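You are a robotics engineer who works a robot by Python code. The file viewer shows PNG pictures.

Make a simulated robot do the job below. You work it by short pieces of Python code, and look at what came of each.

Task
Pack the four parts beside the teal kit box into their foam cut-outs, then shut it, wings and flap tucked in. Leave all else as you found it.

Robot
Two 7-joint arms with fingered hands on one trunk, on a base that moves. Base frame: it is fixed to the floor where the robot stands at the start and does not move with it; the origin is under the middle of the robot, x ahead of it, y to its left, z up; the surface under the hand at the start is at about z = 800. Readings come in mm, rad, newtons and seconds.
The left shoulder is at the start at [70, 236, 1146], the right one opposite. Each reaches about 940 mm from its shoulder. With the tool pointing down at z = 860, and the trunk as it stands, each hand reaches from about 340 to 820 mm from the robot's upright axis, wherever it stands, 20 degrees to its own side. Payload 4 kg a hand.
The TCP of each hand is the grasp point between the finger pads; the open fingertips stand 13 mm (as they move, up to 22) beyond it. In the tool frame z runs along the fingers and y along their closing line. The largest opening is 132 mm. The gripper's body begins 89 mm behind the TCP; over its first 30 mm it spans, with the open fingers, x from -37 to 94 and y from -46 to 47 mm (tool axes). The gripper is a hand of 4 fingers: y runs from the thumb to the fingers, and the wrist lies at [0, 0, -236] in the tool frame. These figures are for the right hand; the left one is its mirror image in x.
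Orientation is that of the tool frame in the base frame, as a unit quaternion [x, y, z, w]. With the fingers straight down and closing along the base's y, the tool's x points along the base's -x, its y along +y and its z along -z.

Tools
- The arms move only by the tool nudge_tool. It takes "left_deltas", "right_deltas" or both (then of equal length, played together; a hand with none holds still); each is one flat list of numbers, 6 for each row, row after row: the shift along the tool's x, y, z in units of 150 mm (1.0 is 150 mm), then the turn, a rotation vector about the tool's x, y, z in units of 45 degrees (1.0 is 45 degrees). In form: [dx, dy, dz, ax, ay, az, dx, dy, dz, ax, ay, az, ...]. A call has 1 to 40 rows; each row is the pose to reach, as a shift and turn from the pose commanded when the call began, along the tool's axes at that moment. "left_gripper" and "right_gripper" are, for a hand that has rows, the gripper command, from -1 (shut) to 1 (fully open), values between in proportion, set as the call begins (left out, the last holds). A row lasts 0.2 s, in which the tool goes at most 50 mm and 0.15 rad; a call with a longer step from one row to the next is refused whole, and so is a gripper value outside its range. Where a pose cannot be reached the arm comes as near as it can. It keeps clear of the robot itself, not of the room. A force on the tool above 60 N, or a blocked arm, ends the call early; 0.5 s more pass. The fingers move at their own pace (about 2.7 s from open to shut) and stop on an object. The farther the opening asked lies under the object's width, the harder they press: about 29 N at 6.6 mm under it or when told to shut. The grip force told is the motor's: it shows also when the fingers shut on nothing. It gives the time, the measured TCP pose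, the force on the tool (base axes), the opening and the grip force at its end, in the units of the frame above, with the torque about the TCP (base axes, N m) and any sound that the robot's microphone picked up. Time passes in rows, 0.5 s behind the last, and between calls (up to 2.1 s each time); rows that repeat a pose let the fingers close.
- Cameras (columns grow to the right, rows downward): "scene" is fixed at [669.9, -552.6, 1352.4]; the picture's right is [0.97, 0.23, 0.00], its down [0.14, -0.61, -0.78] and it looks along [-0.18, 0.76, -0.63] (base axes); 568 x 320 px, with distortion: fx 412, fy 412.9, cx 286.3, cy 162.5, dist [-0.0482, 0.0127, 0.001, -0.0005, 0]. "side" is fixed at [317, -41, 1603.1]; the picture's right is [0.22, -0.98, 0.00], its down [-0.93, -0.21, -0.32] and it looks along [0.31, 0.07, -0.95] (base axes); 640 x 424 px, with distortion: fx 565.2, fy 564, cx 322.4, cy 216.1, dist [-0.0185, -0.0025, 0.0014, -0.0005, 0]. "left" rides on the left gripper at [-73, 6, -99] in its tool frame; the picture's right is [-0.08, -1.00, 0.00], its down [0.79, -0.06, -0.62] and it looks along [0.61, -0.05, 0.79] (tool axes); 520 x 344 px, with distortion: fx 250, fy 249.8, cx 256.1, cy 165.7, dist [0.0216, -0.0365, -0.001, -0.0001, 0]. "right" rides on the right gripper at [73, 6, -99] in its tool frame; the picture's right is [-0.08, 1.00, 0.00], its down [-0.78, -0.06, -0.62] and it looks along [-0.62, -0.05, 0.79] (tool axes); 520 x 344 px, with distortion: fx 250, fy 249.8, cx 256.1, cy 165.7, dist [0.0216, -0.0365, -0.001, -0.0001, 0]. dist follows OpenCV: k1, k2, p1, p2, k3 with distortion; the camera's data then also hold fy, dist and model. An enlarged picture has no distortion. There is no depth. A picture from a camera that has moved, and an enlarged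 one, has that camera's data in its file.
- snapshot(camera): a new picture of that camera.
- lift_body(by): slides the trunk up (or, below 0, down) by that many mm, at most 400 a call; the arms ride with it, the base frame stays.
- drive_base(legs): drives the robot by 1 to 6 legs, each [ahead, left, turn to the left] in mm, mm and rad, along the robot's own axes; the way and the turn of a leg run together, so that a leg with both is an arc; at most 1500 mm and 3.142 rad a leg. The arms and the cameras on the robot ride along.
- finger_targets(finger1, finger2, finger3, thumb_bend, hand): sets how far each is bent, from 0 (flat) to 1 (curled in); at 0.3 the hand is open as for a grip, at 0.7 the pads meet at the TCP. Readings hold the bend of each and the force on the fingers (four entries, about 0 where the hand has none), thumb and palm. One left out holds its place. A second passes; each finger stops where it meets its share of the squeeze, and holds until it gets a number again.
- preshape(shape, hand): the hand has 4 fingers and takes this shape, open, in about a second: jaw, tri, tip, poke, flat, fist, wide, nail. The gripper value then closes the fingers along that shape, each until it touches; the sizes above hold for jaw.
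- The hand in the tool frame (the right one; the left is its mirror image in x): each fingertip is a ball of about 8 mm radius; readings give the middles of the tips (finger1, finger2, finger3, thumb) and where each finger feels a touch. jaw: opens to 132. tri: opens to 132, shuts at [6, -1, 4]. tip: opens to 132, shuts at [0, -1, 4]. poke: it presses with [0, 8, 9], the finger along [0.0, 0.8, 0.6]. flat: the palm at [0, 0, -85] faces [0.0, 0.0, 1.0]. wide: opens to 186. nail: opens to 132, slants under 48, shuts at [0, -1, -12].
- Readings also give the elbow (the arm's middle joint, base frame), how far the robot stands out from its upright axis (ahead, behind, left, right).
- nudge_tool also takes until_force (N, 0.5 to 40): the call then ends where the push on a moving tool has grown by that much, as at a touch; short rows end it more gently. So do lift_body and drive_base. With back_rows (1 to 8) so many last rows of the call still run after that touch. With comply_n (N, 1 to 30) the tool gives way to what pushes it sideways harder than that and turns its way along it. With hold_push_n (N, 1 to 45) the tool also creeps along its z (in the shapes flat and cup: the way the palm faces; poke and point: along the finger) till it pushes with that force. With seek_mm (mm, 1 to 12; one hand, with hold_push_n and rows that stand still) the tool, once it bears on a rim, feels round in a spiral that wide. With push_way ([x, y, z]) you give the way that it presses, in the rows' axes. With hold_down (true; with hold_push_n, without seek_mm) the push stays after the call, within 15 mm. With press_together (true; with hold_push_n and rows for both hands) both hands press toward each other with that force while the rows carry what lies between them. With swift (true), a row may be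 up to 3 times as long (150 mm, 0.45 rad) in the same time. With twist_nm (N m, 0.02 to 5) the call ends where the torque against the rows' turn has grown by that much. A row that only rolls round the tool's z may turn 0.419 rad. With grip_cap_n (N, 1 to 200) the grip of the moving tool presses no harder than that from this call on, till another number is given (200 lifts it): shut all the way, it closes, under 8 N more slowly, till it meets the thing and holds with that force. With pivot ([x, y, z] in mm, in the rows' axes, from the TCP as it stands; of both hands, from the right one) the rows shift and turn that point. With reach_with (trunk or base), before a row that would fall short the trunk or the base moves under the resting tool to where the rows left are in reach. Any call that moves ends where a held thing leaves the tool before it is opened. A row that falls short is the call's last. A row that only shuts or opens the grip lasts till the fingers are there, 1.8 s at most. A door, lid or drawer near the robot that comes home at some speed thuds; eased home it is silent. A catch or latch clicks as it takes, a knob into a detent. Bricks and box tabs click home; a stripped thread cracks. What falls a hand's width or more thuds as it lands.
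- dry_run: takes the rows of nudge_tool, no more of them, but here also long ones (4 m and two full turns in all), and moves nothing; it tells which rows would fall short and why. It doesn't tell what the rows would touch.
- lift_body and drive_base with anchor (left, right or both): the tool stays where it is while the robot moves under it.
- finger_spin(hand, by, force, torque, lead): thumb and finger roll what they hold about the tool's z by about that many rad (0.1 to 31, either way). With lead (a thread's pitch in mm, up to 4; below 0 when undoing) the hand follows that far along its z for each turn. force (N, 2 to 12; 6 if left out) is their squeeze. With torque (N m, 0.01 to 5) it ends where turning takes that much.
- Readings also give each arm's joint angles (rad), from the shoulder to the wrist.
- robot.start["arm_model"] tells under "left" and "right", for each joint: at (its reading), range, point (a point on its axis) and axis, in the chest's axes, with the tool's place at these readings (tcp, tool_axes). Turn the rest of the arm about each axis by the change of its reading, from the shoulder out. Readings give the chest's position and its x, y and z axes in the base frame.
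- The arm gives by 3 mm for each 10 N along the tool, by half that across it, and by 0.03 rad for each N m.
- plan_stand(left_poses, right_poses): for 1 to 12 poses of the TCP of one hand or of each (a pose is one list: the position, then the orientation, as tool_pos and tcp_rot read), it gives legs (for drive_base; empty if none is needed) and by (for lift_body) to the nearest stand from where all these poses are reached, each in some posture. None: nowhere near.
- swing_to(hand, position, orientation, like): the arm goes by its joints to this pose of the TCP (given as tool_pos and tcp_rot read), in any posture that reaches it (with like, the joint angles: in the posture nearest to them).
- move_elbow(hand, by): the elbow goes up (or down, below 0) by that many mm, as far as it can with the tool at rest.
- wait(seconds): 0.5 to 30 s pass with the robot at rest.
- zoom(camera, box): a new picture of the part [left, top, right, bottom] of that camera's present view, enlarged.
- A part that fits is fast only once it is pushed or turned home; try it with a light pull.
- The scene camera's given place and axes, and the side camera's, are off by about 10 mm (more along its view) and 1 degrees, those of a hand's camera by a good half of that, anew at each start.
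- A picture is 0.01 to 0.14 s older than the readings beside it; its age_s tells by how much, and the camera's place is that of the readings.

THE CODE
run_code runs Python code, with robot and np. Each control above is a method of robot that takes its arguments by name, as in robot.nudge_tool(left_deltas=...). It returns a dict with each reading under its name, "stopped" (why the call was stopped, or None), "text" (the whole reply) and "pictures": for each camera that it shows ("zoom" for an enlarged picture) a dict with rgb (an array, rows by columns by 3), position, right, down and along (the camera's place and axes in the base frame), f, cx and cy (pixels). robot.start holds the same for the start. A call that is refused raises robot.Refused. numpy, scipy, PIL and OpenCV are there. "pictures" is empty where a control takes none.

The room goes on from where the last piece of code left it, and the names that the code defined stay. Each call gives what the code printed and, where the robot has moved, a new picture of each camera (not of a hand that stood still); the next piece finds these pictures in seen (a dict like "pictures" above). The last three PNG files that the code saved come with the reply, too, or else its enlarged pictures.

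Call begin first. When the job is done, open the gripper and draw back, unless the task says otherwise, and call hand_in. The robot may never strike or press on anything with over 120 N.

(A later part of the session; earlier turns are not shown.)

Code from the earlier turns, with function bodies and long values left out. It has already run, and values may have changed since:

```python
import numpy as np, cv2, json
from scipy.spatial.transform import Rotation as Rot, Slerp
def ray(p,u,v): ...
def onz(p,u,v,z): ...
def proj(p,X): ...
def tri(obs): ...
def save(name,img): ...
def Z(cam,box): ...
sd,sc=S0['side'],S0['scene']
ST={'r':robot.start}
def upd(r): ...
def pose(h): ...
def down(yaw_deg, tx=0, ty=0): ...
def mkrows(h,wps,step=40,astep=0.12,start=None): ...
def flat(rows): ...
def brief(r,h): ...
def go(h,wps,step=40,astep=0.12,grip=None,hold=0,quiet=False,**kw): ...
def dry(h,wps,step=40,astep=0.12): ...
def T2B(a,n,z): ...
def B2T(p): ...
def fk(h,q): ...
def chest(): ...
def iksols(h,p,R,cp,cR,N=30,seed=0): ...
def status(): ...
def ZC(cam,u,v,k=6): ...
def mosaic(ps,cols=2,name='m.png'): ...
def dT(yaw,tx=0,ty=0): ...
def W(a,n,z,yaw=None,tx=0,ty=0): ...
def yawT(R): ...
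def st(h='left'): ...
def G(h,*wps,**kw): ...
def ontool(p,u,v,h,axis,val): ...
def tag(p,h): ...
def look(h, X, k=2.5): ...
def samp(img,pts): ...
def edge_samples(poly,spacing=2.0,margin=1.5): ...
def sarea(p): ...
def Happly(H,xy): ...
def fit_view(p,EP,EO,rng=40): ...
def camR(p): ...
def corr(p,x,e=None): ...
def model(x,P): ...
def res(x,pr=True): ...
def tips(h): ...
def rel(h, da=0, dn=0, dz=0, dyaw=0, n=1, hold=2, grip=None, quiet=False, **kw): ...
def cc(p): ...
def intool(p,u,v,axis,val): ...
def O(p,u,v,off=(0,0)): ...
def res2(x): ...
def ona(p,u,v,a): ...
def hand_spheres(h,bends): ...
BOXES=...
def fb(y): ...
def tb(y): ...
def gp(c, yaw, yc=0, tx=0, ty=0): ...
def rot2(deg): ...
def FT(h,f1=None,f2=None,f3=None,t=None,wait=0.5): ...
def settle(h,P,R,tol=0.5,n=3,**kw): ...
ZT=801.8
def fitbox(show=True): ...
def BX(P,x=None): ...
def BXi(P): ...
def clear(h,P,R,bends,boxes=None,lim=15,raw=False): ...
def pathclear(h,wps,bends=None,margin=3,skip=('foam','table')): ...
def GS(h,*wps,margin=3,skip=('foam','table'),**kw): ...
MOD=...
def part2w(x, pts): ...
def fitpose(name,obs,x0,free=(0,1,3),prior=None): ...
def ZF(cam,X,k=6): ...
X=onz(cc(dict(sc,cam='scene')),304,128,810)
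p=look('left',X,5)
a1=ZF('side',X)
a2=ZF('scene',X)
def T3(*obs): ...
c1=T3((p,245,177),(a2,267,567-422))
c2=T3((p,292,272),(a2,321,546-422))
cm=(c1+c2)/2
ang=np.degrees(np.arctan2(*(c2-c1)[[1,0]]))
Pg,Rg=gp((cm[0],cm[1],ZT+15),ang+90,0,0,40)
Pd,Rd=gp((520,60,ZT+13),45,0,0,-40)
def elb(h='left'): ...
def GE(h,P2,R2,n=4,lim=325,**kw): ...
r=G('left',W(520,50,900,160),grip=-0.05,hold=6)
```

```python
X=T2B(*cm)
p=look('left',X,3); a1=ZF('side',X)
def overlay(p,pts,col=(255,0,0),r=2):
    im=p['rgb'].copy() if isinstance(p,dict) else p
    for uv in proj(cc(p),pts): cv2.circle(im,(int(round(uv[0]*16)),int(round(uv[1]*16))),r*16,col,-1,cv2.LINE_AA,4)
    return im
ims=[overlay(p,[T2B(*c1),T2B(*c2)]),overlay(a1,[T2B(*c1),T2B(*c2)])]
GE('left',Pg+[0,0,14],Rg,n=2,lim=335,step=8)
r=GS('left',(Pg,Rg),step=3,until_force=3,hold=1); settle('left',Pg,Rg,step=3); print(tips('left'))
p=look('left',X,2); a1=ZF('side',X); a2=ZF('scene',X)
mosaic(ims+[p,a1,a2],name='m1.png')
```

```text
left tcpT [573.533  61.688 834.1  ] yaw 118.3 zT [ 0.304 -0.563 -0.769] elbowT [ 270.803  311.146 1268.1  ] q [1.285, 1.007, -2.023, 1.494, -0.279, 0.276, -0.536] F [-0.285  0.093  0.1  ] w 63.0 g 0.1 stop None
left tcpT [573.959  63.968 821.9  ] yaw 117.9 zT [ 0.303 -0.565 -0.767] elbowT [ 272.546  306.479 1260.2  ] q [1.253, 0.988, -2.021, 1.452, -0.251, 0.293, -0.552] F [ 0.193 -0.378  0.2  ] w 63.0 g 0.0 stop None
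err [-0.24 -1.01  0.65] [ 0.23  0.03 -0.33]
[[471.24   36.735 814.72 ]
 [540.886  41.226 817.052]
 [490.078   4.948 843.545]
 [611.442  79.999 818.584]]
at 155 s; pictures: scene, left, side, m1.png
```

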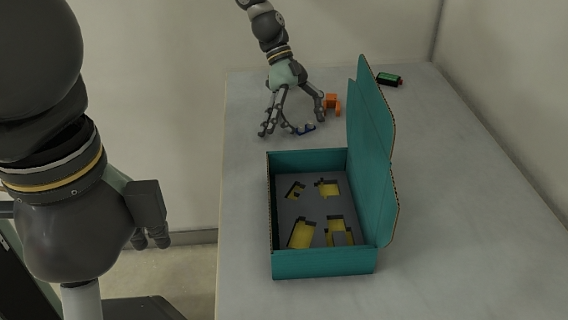

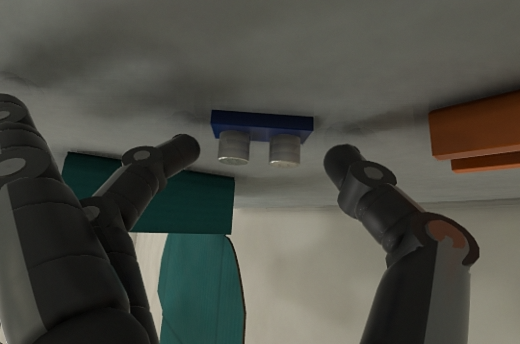

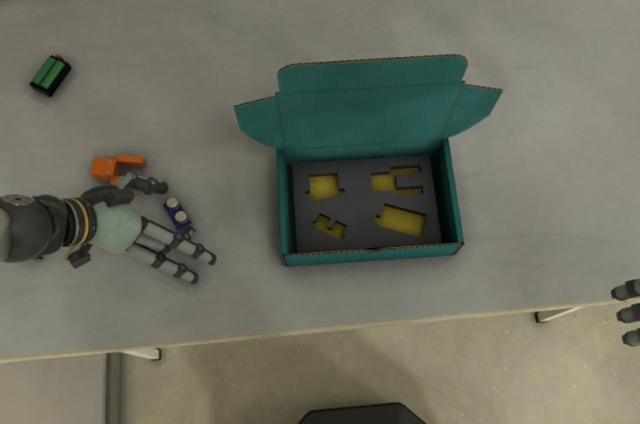

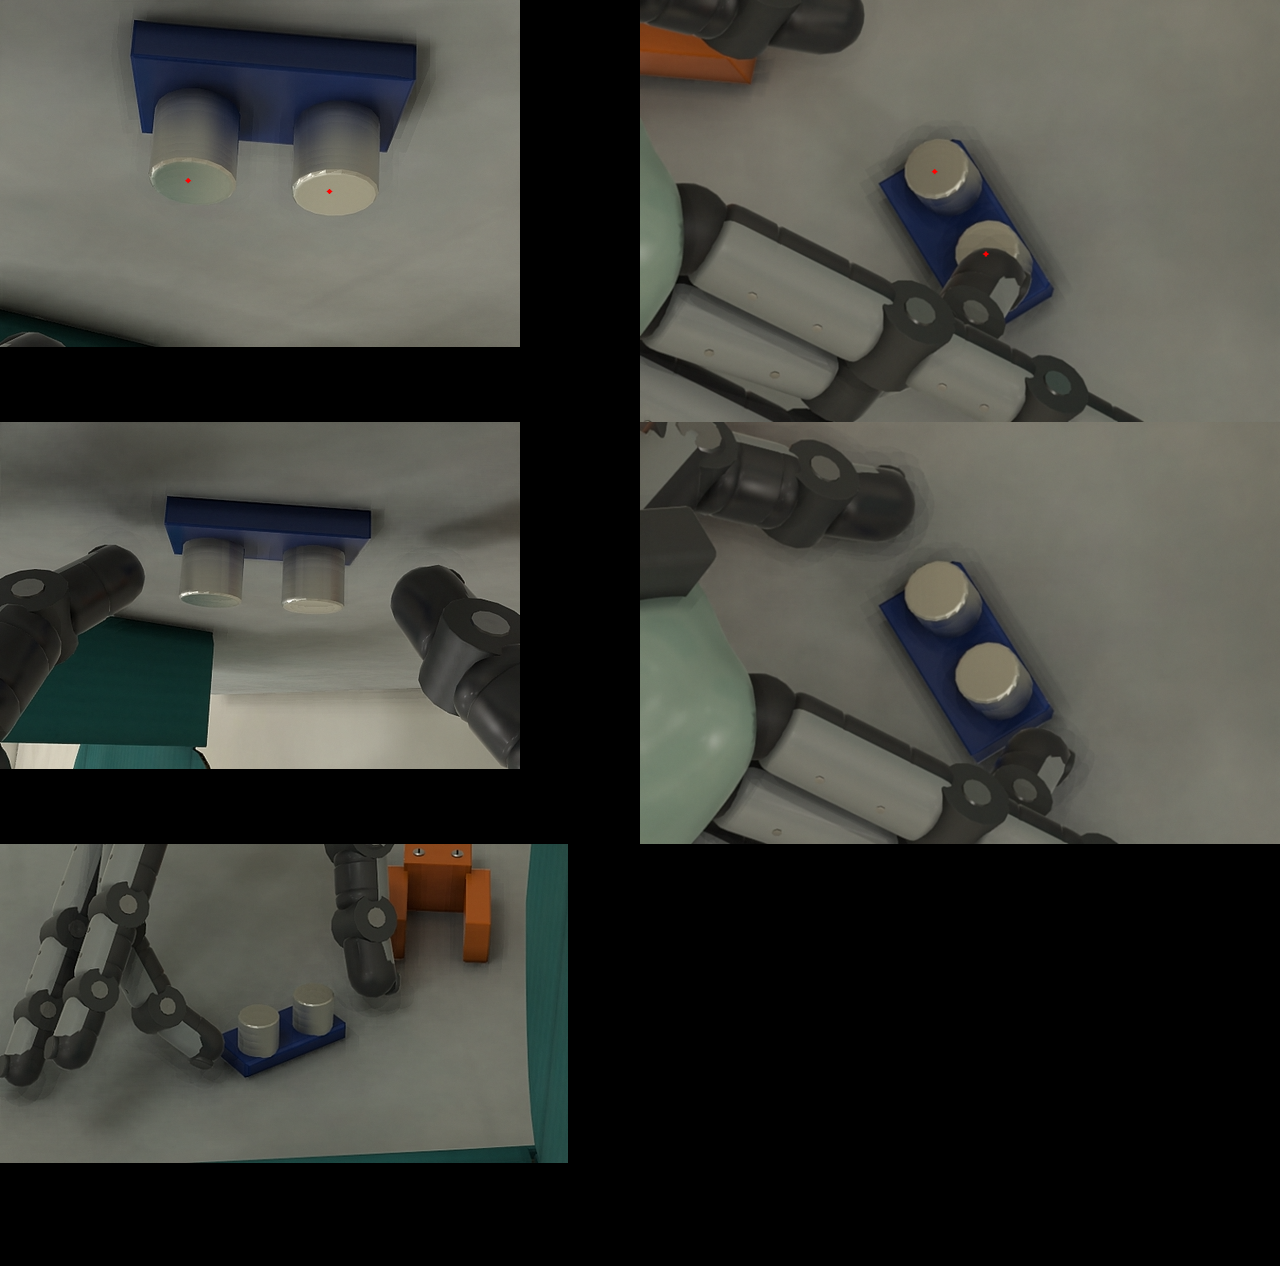

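```python
r=rel('left',dz=-3,n=2); print(tips('left'))
r=rel('left',grip=-0.52,hold=12,grip_cap_n=8); print(tips('left'),r['left_touch'] if 'left_touch' in r else None)
p=look('left',X,2); a1=ZF('side',X); a2=ZF('scene',X)
mosaic([p,a1,a2],name='m1.png')
```

```text
left [574.2  62.6 817.1] yaw 117.8 F [0.3 0.1 0.9] T [ 0.02  0.   -0.01] ff [0.1, 0.0, 0.0, 0.1, 0.1, 0.0] w 63.0 g 0.0 
[[471.426  37.305 810.92 ]
 [541.072  41.796 813.252]
 [490.263   5.518 839.745]
 [611.628  80.57  814.784]]
left [573.3  61.1 818.6] yaw 117.8 F [-1.9 -0.1  3.8] T [-0.13  0.36 -0.04] ff [3.8, 7.2, 0.1, 0.1, 7.1, 0.1] w 37.3 g 7.5  left_touch: [[-26.4, 89.9, 1.9], [0.1, 20.9, 5.7], -, [-0.1, -22.0, 4.6]]
[[484.681  35.587 806.505]
 [551.857  46.68  814.658]
 [507.502   5.617 834.336]
 [599.791  72.876 816.123]] [[-26.4, 89.9, 1.9], [0.1, 20.9, 5.7], None, [-0.1, -22.0, 4.6]]
at 159 s; pictures: scene, left, side, m1.png
```

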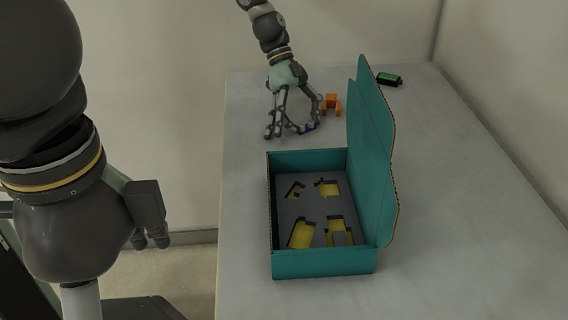

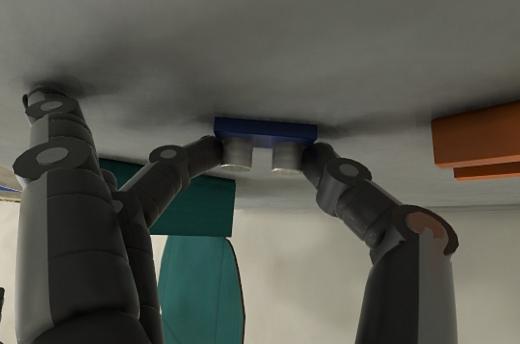

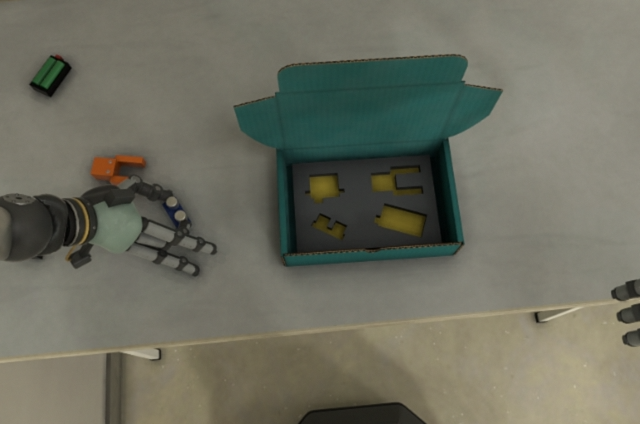

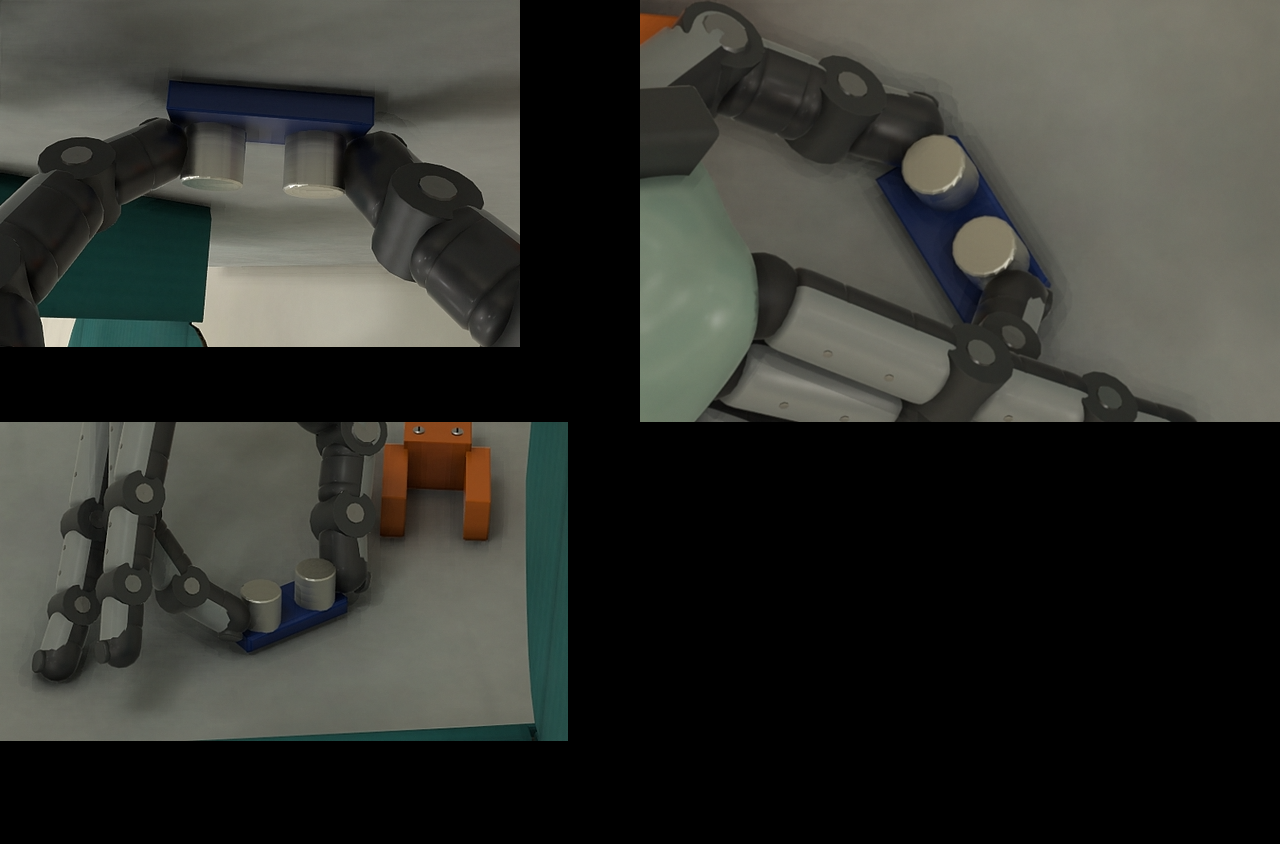

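```python
ZT=800.3; BOXES['table']=([388,-830,700],[1030,375,ZT])
r=rel('left',dz=15,n=4); print(r['left_bend'],r['left_fingertips'])
r=FT('left',f1=0,f3=0,wait=2)
p=look('left',T2B(cm[0],cm[1],830),2); 
save('m1.png',p['rgb'])
```

```text
left [573.9  61.5 833.3] yaw 117.8 F [ 0.   0.  -0.8] T [-0.    0.02 -0.02] ff [0.1, 3.5, 0.1, 0.0, 3.3, 0.0] w 38.1 g 3.4  left_touch: [-, [0.2, 21.6, 6.2], -, [1.1, -21.7, 5.2]]
[0.12, 0.59, 0.16, 0.58] [[-22.9, 91.5, -2.7], [-0.2, 27.6, 5.5], [23.0, 88.3, -2.2], [0.1, -28.9, 2.9]]
bend [0.13, 0.59, 0.07, 0.58] tips [[-23.4, 91.0, -1.7], [-0.2, 27.6, 5.5], [23.0, 97.3, -9.0], [0.1, -28.9, 2.9]] ff [0.0, 3.6, 0.0, 0.0, 3.4, 0.1] touch [None, [-0.4, 20.6, 6.2], None, [0.9, -22.0, 4.9]] F [-0.2 -0.2  1.4]
at 163 s; pictures: scene, left, side, m1.png
```

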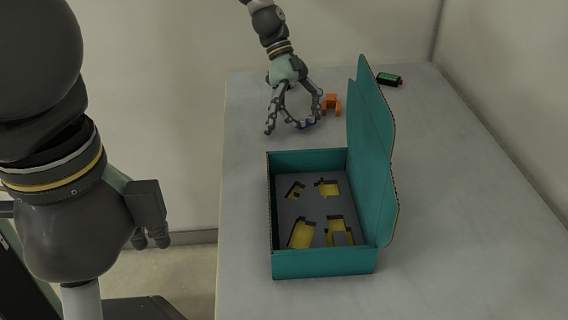

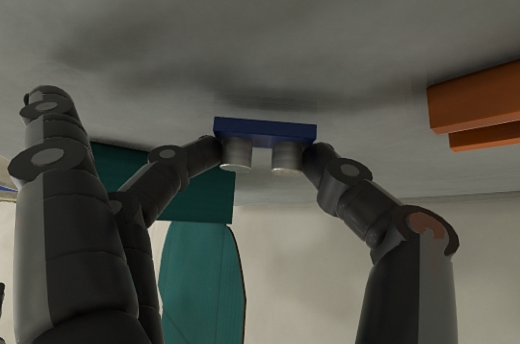

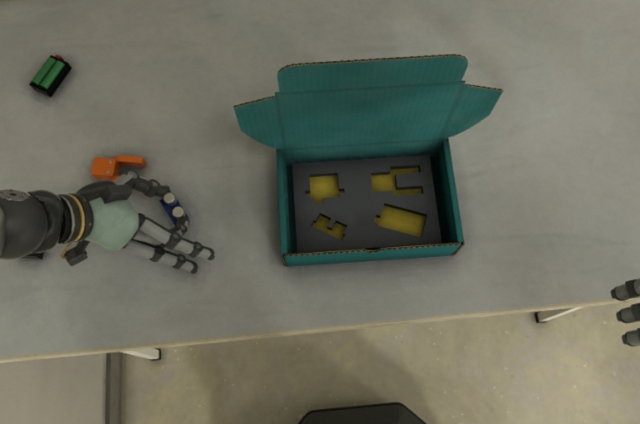

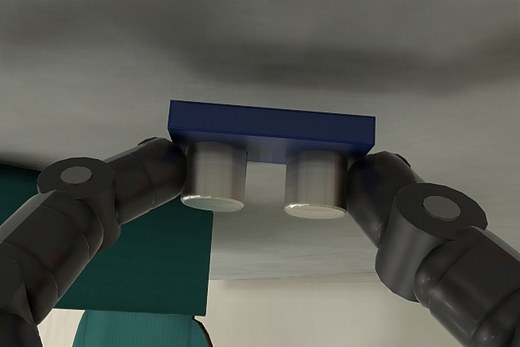

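```python
P1,R1=gp((545,60,838),90,0,0,0)
GE('left',P1,R1,n=2,lim=335,astep=0.06,step=10); print(ST['r']['left_finger forces'],ST['r']['left_bend'])
P2,R2=gp((530,65,832),55,0,0,-42)
GE('left',P2,R2,n=2,lim=335,astep=0.06,step=10); print(ST['r']['left_finger forces'],ST['r']['left_bend'],tips('left'))
X=T2B(530,65,830)
p=look('left',X,2.5); a1=ZF('side',X); a2=ZF('scene',X)
mosaic([p,a1,a2],name='m1.png')
```

```text
left tcpT [544.864  59.857 842.5  ] yaw 90.1 zT [-0.002  0.003 -1.   ] elbowT [ 370.479  211.466 1320.9  ] q [1.567, 0.621, -2.19, 1.501, -0.951, 0.035, -0.674] F [-0.288  0.409 -0.2  ] w 106.4 g 3.1 stop None
[0.0, 3.4, 0.0, 0.0, 3.3, 0.0] [0.13, 0.59, 0.07, 0.58]
left tcpT [528.138  63.715 837.3  ] yaw 55.3 zT [ 0.377  0.554 -0.742] elbowT [ 409.79    86.186 1280.6  ] q [1.466, 0.216, -2.339, 1.609, -1.395, -0.607, -0.564] F [ 0.224 -0.283  0.6  ] w 106.4 g 3.2 stop None
[0.0, 3.3, 0.0, 0.1, 3.2, 0.1] [0.13, 0.59, 0.07, 0.58] [[462.708 128.83  854.918]
 [507.617  82.607 833.557]
 [434.961 100.201 829.299]
 [552.939  48.794 834.864]]
at 172 s; pictures: scene, left, side, m1.png
```

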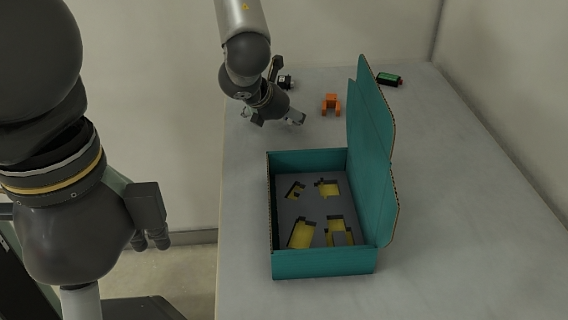

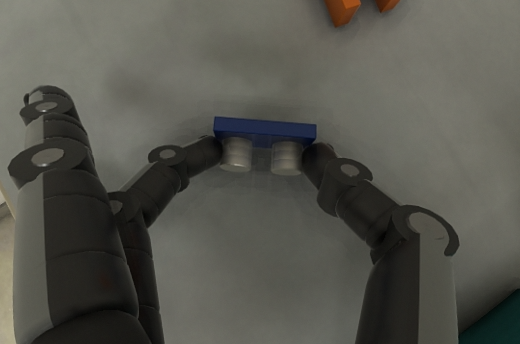

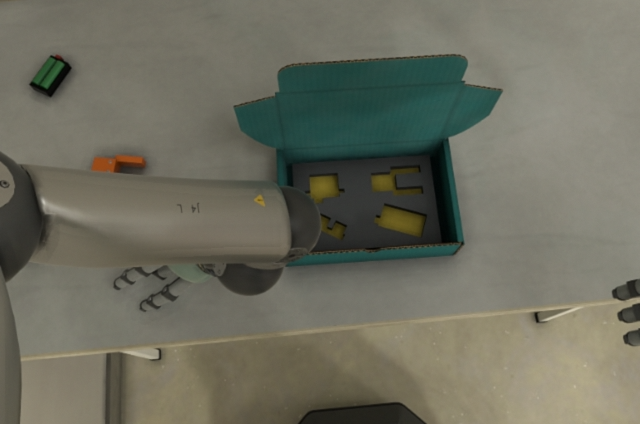

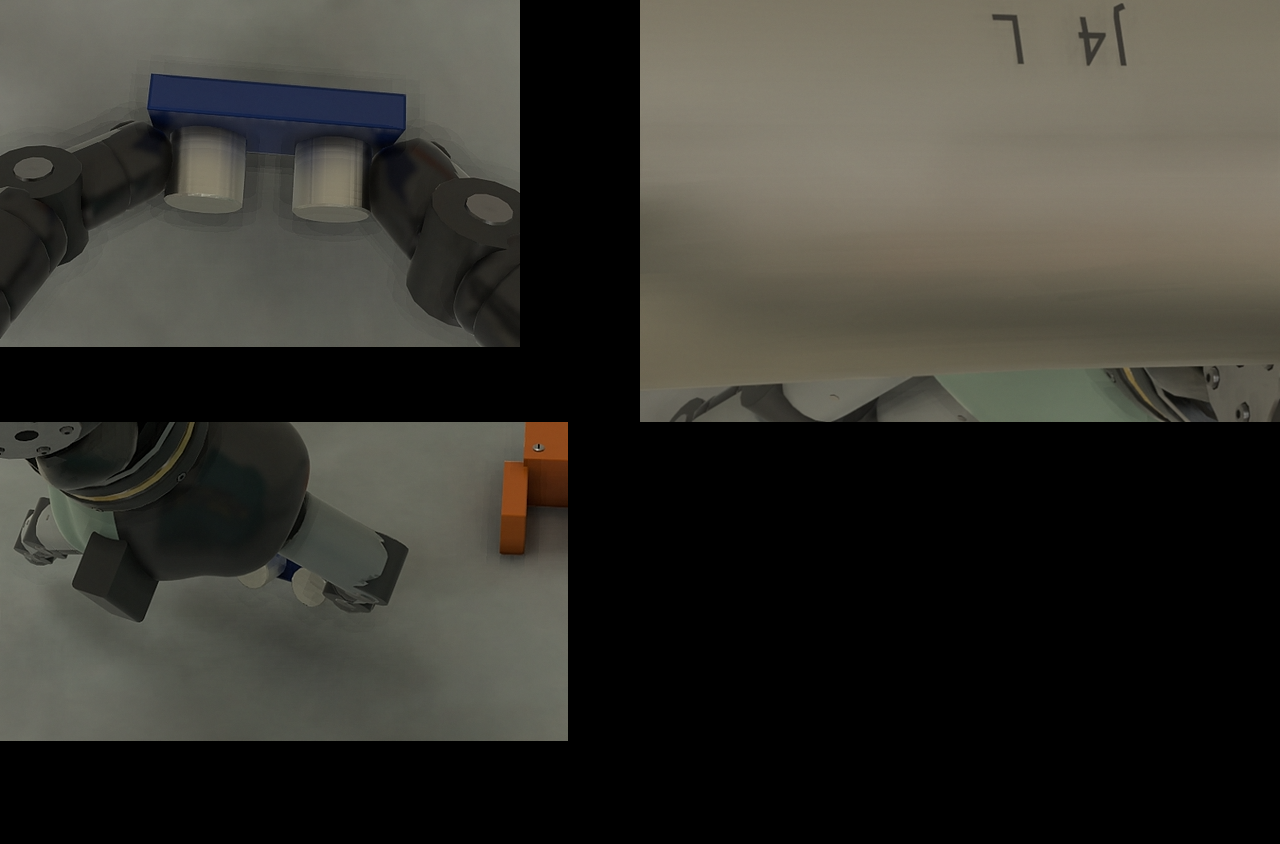

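```python
oh=[(p,'nr_back',151,74),(p,'fl_back',406,95),(p,'nr_can',148,109),(p,'fl_can',404,129),(p,(6.4,0,0),270,152),(p,(20.5,-13,11),203,202),(p,(20.5,13,11),331,213)]
xs=fitpose('sens',oh,[535,75,822,-125],free=range(6))
print(B2T(part2w(xs,[MOD['sens'][k] for k in ('nr_back_b','fl_back_b','nr_can_b')])))
```

```text
pose [ 538.52   75.97  826.48 -125.85    1.15   -7.8 ] res [0.35 0.37 0.26 0.16 0.17 0.42 0.65]
[[519.152  89.967 826.001]
 [557.886  61.975 826.959]
 [515.424  84.838 826.869]]
at 172 s; pictures: none, as the robot has not moved
```

```python
r=rel('left',dz=-14,n=4,hold=1)
r=rel('left',dz=-10,n=10,hold=0,until_force=2); print(tips('left'))
r=rel('left',hold=1); print(tips('left'))
p=look('left',T2B(530,65,812),2.5); save('m1.png',p['rgb'])
```

```text
left [530.2  63.3 823.8] yaw 55.2 F [0.5 0.6 0.4] T [ 0.03 -0.02 -0.02] ff [0.0, 3.3, 0.0, 0.0, 3.1, 0.1] w 106.4 g 3.8  left_touch: [-, [-0.6, 20.7, 5.9], -, [0.2, -22.0, 5.5]]
left [528.7  62.2 814.9] yaw 55.2 F [-0.   0.5  2.4] T [0.06 0.12 0.01] ff [0.0, 3.5, 1.7, 0.1, 3.4, 0.0] w 106.4 g 4.4 stopped in row 10 (left hand): the force on the tool changed by as much as was asked; the commanded pose now lies on the row's line, as far along as the tool got left_touch: [-, [-0.2, 20.4, 6.4], [27.6, 97.2, -3.2], [1.3, -21.3, 5.0]]
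[[463.421 127.361 832.838]
 [508.184  81.101 811.255]
 [434.873 100.155 806.037]
 [553.456  47.213 812.359]]
left [528.6  62.2 814.9] yaw 55.2 F [0.7 0.6 1.4] T [ 0.06  0.12 -0.01] ff [0.2, 3.4, 1.6, 0.0, 3.3, 0.0] w 106.4 g 4.3  left_touch: [-, [1.0, 20.7, 6.0], [27.4, 97.7, -3.0], [1.1, -21.9, 4.9]]
[[463.326 127.392 832.838]
 [508.089  81.131 811.255]
 [434.778 100.186 806.037]
 [553.361  47.244 812.359]]
at 177 s; pictures: scene, left, side, m1.png
```

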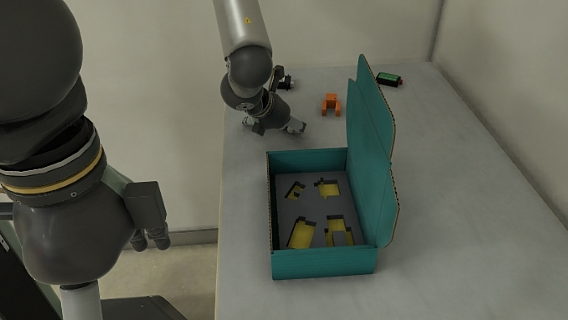

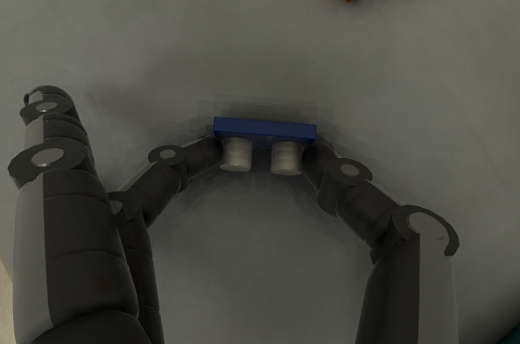

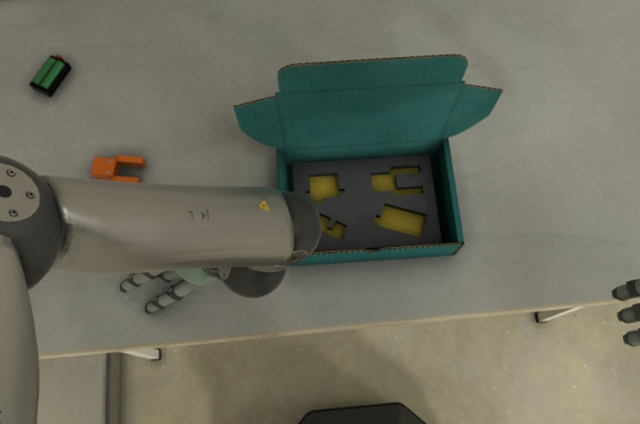

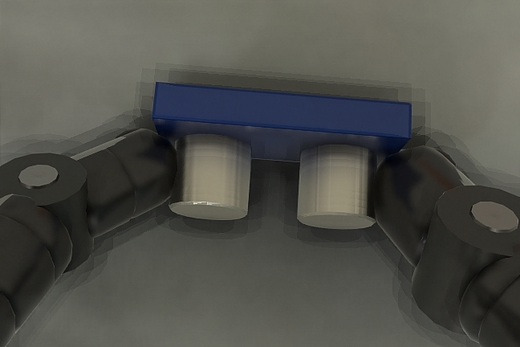

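```python
r=rel('left',grip=-0.05,hold=10); print(r['left_bend'])
p0=look('left',T2B(530,65,812),2.5)
r=rel('left',dz=50,n=5)
GE('left',*gp((540,75,880),145,0,0,0),n=3,lim=335)
X=T2B(535,70,812)
p=look('left',X,4); a1=ZF('side',X); a2=ZF('scene',X)
mosaic([p,a1,a2,p0],name='m1.png')
```

```text
left [528.4  62.7 815.1] yaw 55.2 F [-0.9  0.4 -0.8] T [-0.04  0.01 -0.02] ff [0.1, 0.1, 0.1, 0.1, 0.0, 0.0] w 62.7 g 0.0 
[0.02, 0.51, 0.0, 0.51]
left [527.8  62.7 864.7] yaw 55.2 F [0.3 0.  0.5] T [0.03 0.   0.01] ff [0.0, 0.1, 0.0, 0.1, 0.0, 0.1] w 62.8 g 0.0 
left tcpT [540.638  75.005 884.3  ] yaw 145.2 zT [-0.004 -0.    -1.   ] elbowT [ 342.086  248.345 1311.5  ] q [1.503, 0.756, -1.916, 1.566, -1.178, -0.047, 0.204] F [-0.599 -0.226 -0.3  ] w 62.8 g 0.0 stop None
at 187 s; pictures: scene, left, side, m1.png
```

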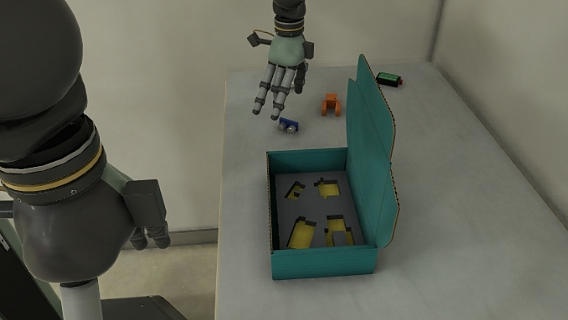

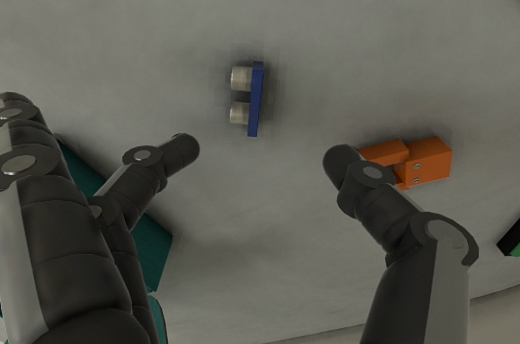

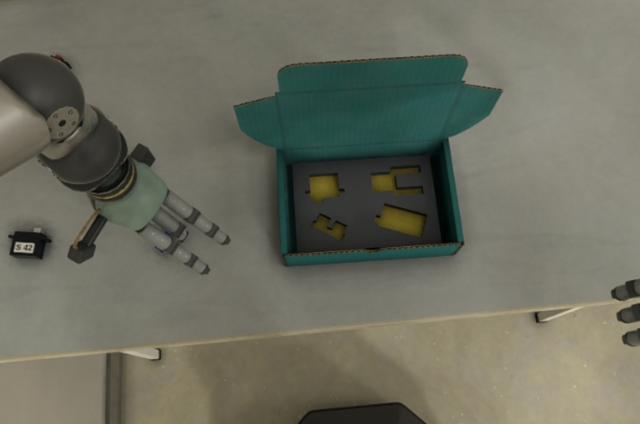

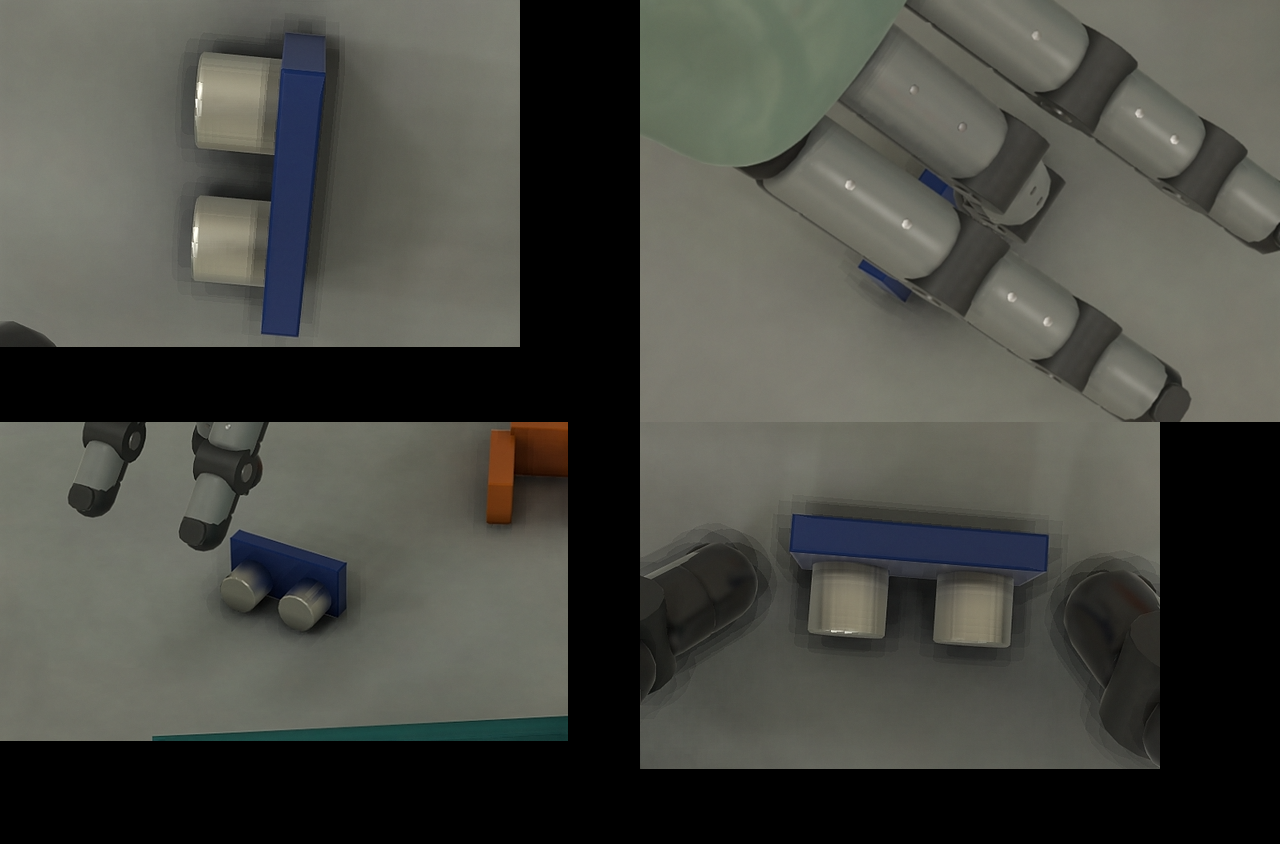

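```python
oh=[(p,'nr_can',281,69),(p,'nr_back',325,72),(p,'fl_can',261,335),(p,'fl_back',298,336)]
oc=[(a2,'nr_back',240,531-422),(a2,'nr_can',231,538-422),(a2,'fl_back',346,564-422),(a2,'fl_can',338,570-422)]
op=[(p0,'nr_back',793-640,515-422),(p0,'fl_back',1048-640,535-422),(p0,'nr_can',790-640,551-422),(p0,'fl_can',1046-640,571-422)]
for o_ in (oh,oc,op): fitpose('sens',o_,[538,75,ZT,-125])
xs=fitpose('sens',oh+oc+op,[538,75,ZT,-125],free=(0,1,2,3))
c=xs[:2]+rot2(xs[3])@[10.2,13]
r=rel('left',hold=0,grip_cap_n=12,quiet=True)
r=FT('left',.48,.58,.48,.58,wait=3)
Pg,Rg=gp((c[0],c[1],ZT+15.5),xs[3]+270,0,0,0)
GE('left',Pg+[0,0,25],Rg,n=2,lim=335,step=15)
GS('left',(Pg,Rg),step=4,hold=1,until_force=3); settle('left',Pg,Rg,step=3); print(tips('left'))
X=T2B(c[0],c[1],815)
p=look('left',X,2.2); a2=ZF('scene',X)
mosaic([p,a2],name='m1.png')
```

```text
pose [ 540.3    76.7   800.3  -125.39    0.      0.  ] res [0.68 0.83 1.   0.65]
pose [ 539.57   78.96  800.3  -125.47    0.      0.  ] res [0.32 0.07 0.33 0.51]
pose [ 540.41   76.06  800.3  -125.35    0.      0.  ] res [0.78 0.82 0.77 0.8 ]
pose [ 539.75   76.47  801.94 -125.42    0.      0.  ] res [0.78 1.2  0.42 0.76 0.34 0.35 0.65 0.71 0.28 1.07 0.61 1.19]
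bend [0.36, 0.56, 0.27, 0.57] tips [[-23.2, 64.0, 8.3], [0.5, 30.3, 5.7], [23.1, 77.0, 3.5], [0.3, -31.5, 2.7]] ff [0.1, 0.0, 0.0, 0.0, 0.0, 0.1] touch None F [ 0.6 -0.2 -0.6]
left tcpT [546.265  58.666 847.2  ] yaw 144.5 zT [ 0.004 -0.002 -1.   ] elbowT [ 353.145  228.664 1290.8  ] q [1.429, 0.688, -1.925, 1.485, -1.115, -0.077, 0.183] F [ 0.666 -0.216  0.5  ] w 70.2 g 0.1 stop None
left tcpT [544.222  61.117 819.6  ] yaw 144.5 zT [ 0.004 -0.    -1.   ] elbowT [ 355.319  221.438 1271.9  ] q [1.379, 0.67, -1.936, 1.436, -1.066, -0.091, 0.154] F [ 0.827 -0.689 -0.1  ] w 64.2 g 0.0 stop None
err [0.65 0.85 0.2 ] [-0.03 -0.23 -0.07]
[[500.318  38.98  815.681]
 [527.909  36.501 814.784]
 [539.087  12.563 815.167]
 [563.616  86.94  817.82 ]]
at 198 s; pictures: scene, left, side, m1.png
```

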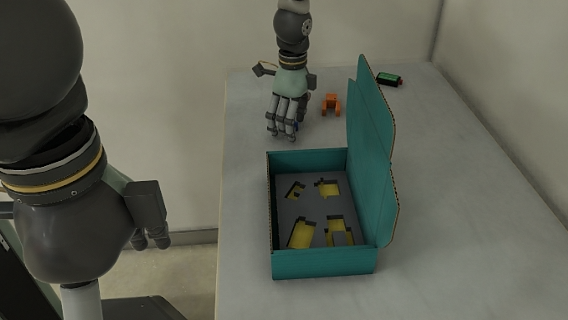

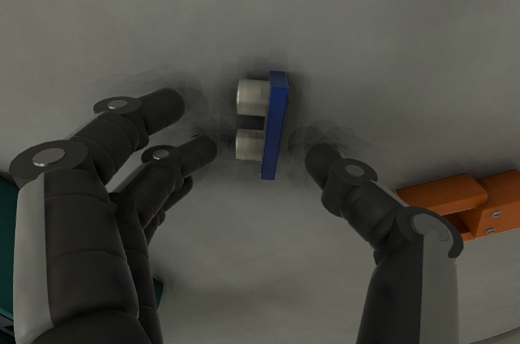

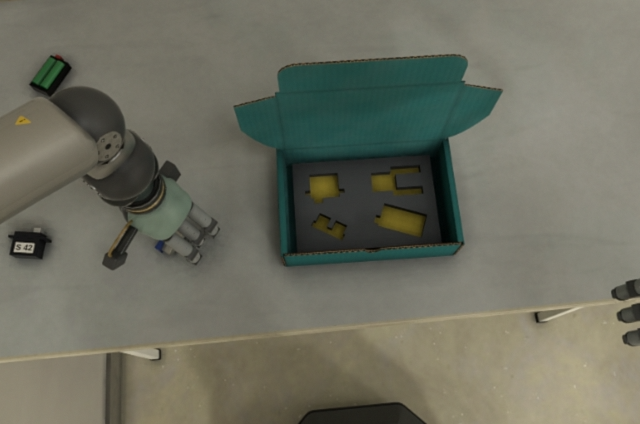

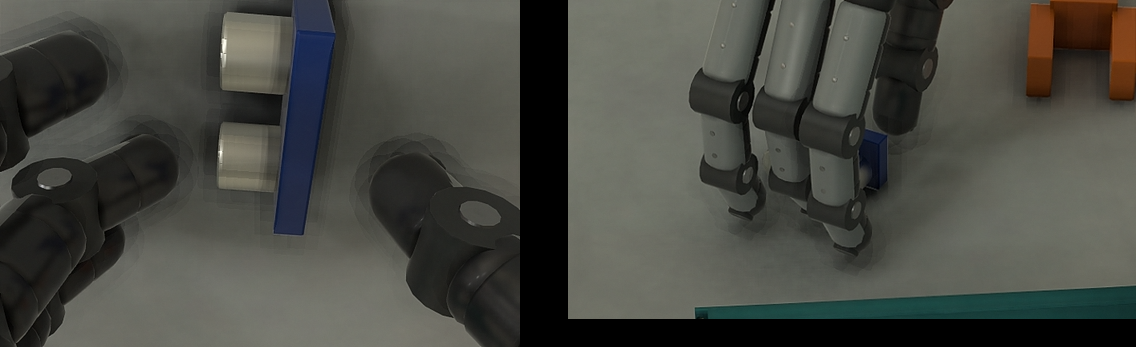

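```python
P,R=pose('left')
go('left',[(P+[0,0,0.5],R*Rot.from_euler('x',-2.5,degrees=True))],hold=1)
for d in (5,2,0,-1.5,-3):
    r=FT('left',f2=fb(11+8+d),t=tb(-9.5-8+0-d),wait=0.7)
    if min(r['left_finger forces'][1],r['left_finger forces'][4])>3.5: break
print(tips('left'))
p=look('left',X,2.2); a2=ZF('scene',X)
mosaic([p,a2],name='m1.png')
```

```text
left t 198.7 pos [498.7 227.4 822.5] q [0.988, -0.152, -0.004, 0.021] F [0.3, 0.0, -0.5] T [0.0, 0.01, -0.01] w 64.2 g 0.0 stopped None
    left joints allow a turn about the tool's z of: [3.316, -3.142] | stops so far: 1
bend [0.48, 0.6, 0.48, 0.62] tips [[-23.4, 44.3, 4.7], [0.1, 23.7, 5.2], [23.5, 43.3, 5.4], [0.4, -22.9, 3.8]] ff [0.0, 0.0, 0.0, 0.0, 0.0, 0.1] touch None F [-0.1 -1.1  0. ]
bend [0.48, 0.62, 0.48, 0.63] tips [[-23.4, 44.3, 4.7], [0.2, 21.4, 5.2], [23.5, 43.3, 5.4], [-0.3, -20.3, 2.8]] ff [0.1, 0.0, 0.0, 0.0, 0.0, 0.1] touch None F [ 0.   0.1 -0.3]
bend [0.48, 0.63, 0.48, 0.64] tips [[-23.4, 44.3, 4.7], [-0.2, 20.3, 4.5], [23.5, 43.3, 5.4], [0.1, -18.5, 3.2]] ff [0.0, 0.2, 0.1, 0.1, 0.1, 0.0] touch None F [-0.1  0.3  0.5]
bend [0.48, 0.63, 0.48, 0.67] tips [[-23.4, 44.3, 4.7], [0.5, 19.5, 6.4], [23.5, 43.3, 5.4], [0.1, -15.7, 3.9]] ff [0.1, 3.6, 0.0, 0.1, 3.8, 0.0] touch [None, [-0.3, 12.7, 7.2], None, [0.2, -7.6, 3.5]] F [ 0.5 -0.1  1.1]
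[[501.515  40.331 819.492]
 [535.31   46.572 816.643]
 [540.259  13.889 818.586]
 [555.469  75.521 817.628]]
at 205 s; pictures: scene, left, side, m1.png
```

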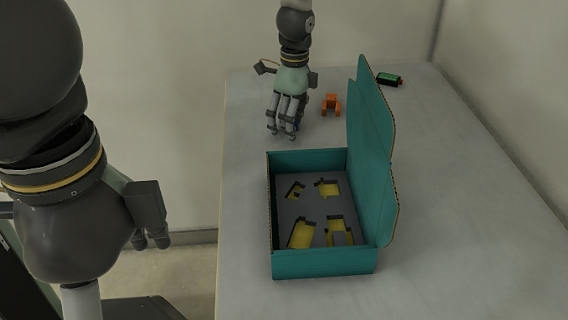

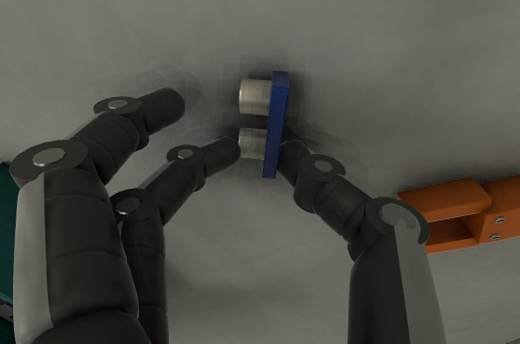

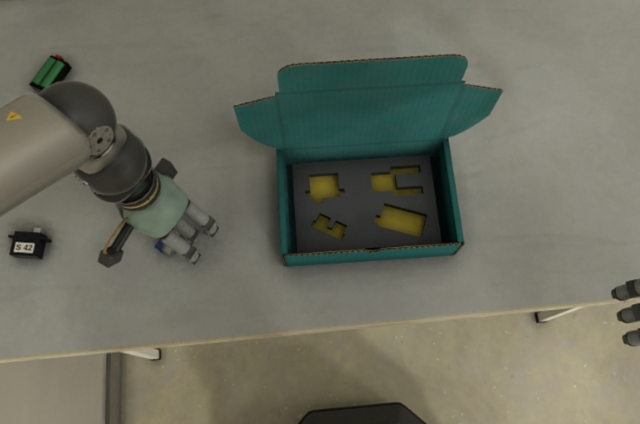

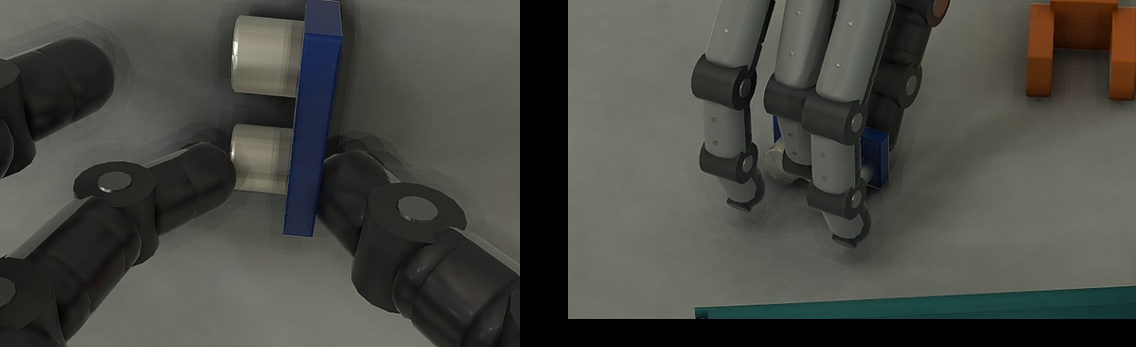

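```python
r=rel('left',dz=14,n=4)
P,R=pose('left')
R2=Rot.from_euler('z',94,degrees=True)*R
GE('left',T2B(525,30,840),R2,n=2,lim=335,astep=.09); print(ST['r']['left_finger forces'])
P,R=pose('left'); X=P+R.apply([-13,2,6])
p=look('left',X,2.8); a1=ZF('side',X); a2=ZF('scene',X)
mosaic([p,a1,a2],name='m1.png')
```

```text
left [545.   62.6 834.5] yaw 144.5 F [ 0.8  0.4 -0.6] T [-0.01 -0.02  0.03] ff [0.1, 3.2, 0.1, 0.0, 3.3, 0.0] w 49.6 g 3.3  left_touch: [-, [0.6, 13.2, 7.8], -, [-0.5, -8.2, 4.3]]
left tcpT [525.454  29.889 840.5  ] yaw 238.3 zT [ 0.034 -0.03  -0.999] elbowT [ 335.576  239.314 1246.5  ] q [1.25, 0.735, -1.66, 1.578, -1.215, -0.246, 1.824] F [0.188 0.254 0.1  ] w 49.6 g 3.6 stop None
[0.0, 2.8, 0.0, 0.0, 3.3, 0.1]
at 212 s; pictures: scene, left, side, m1.png
```

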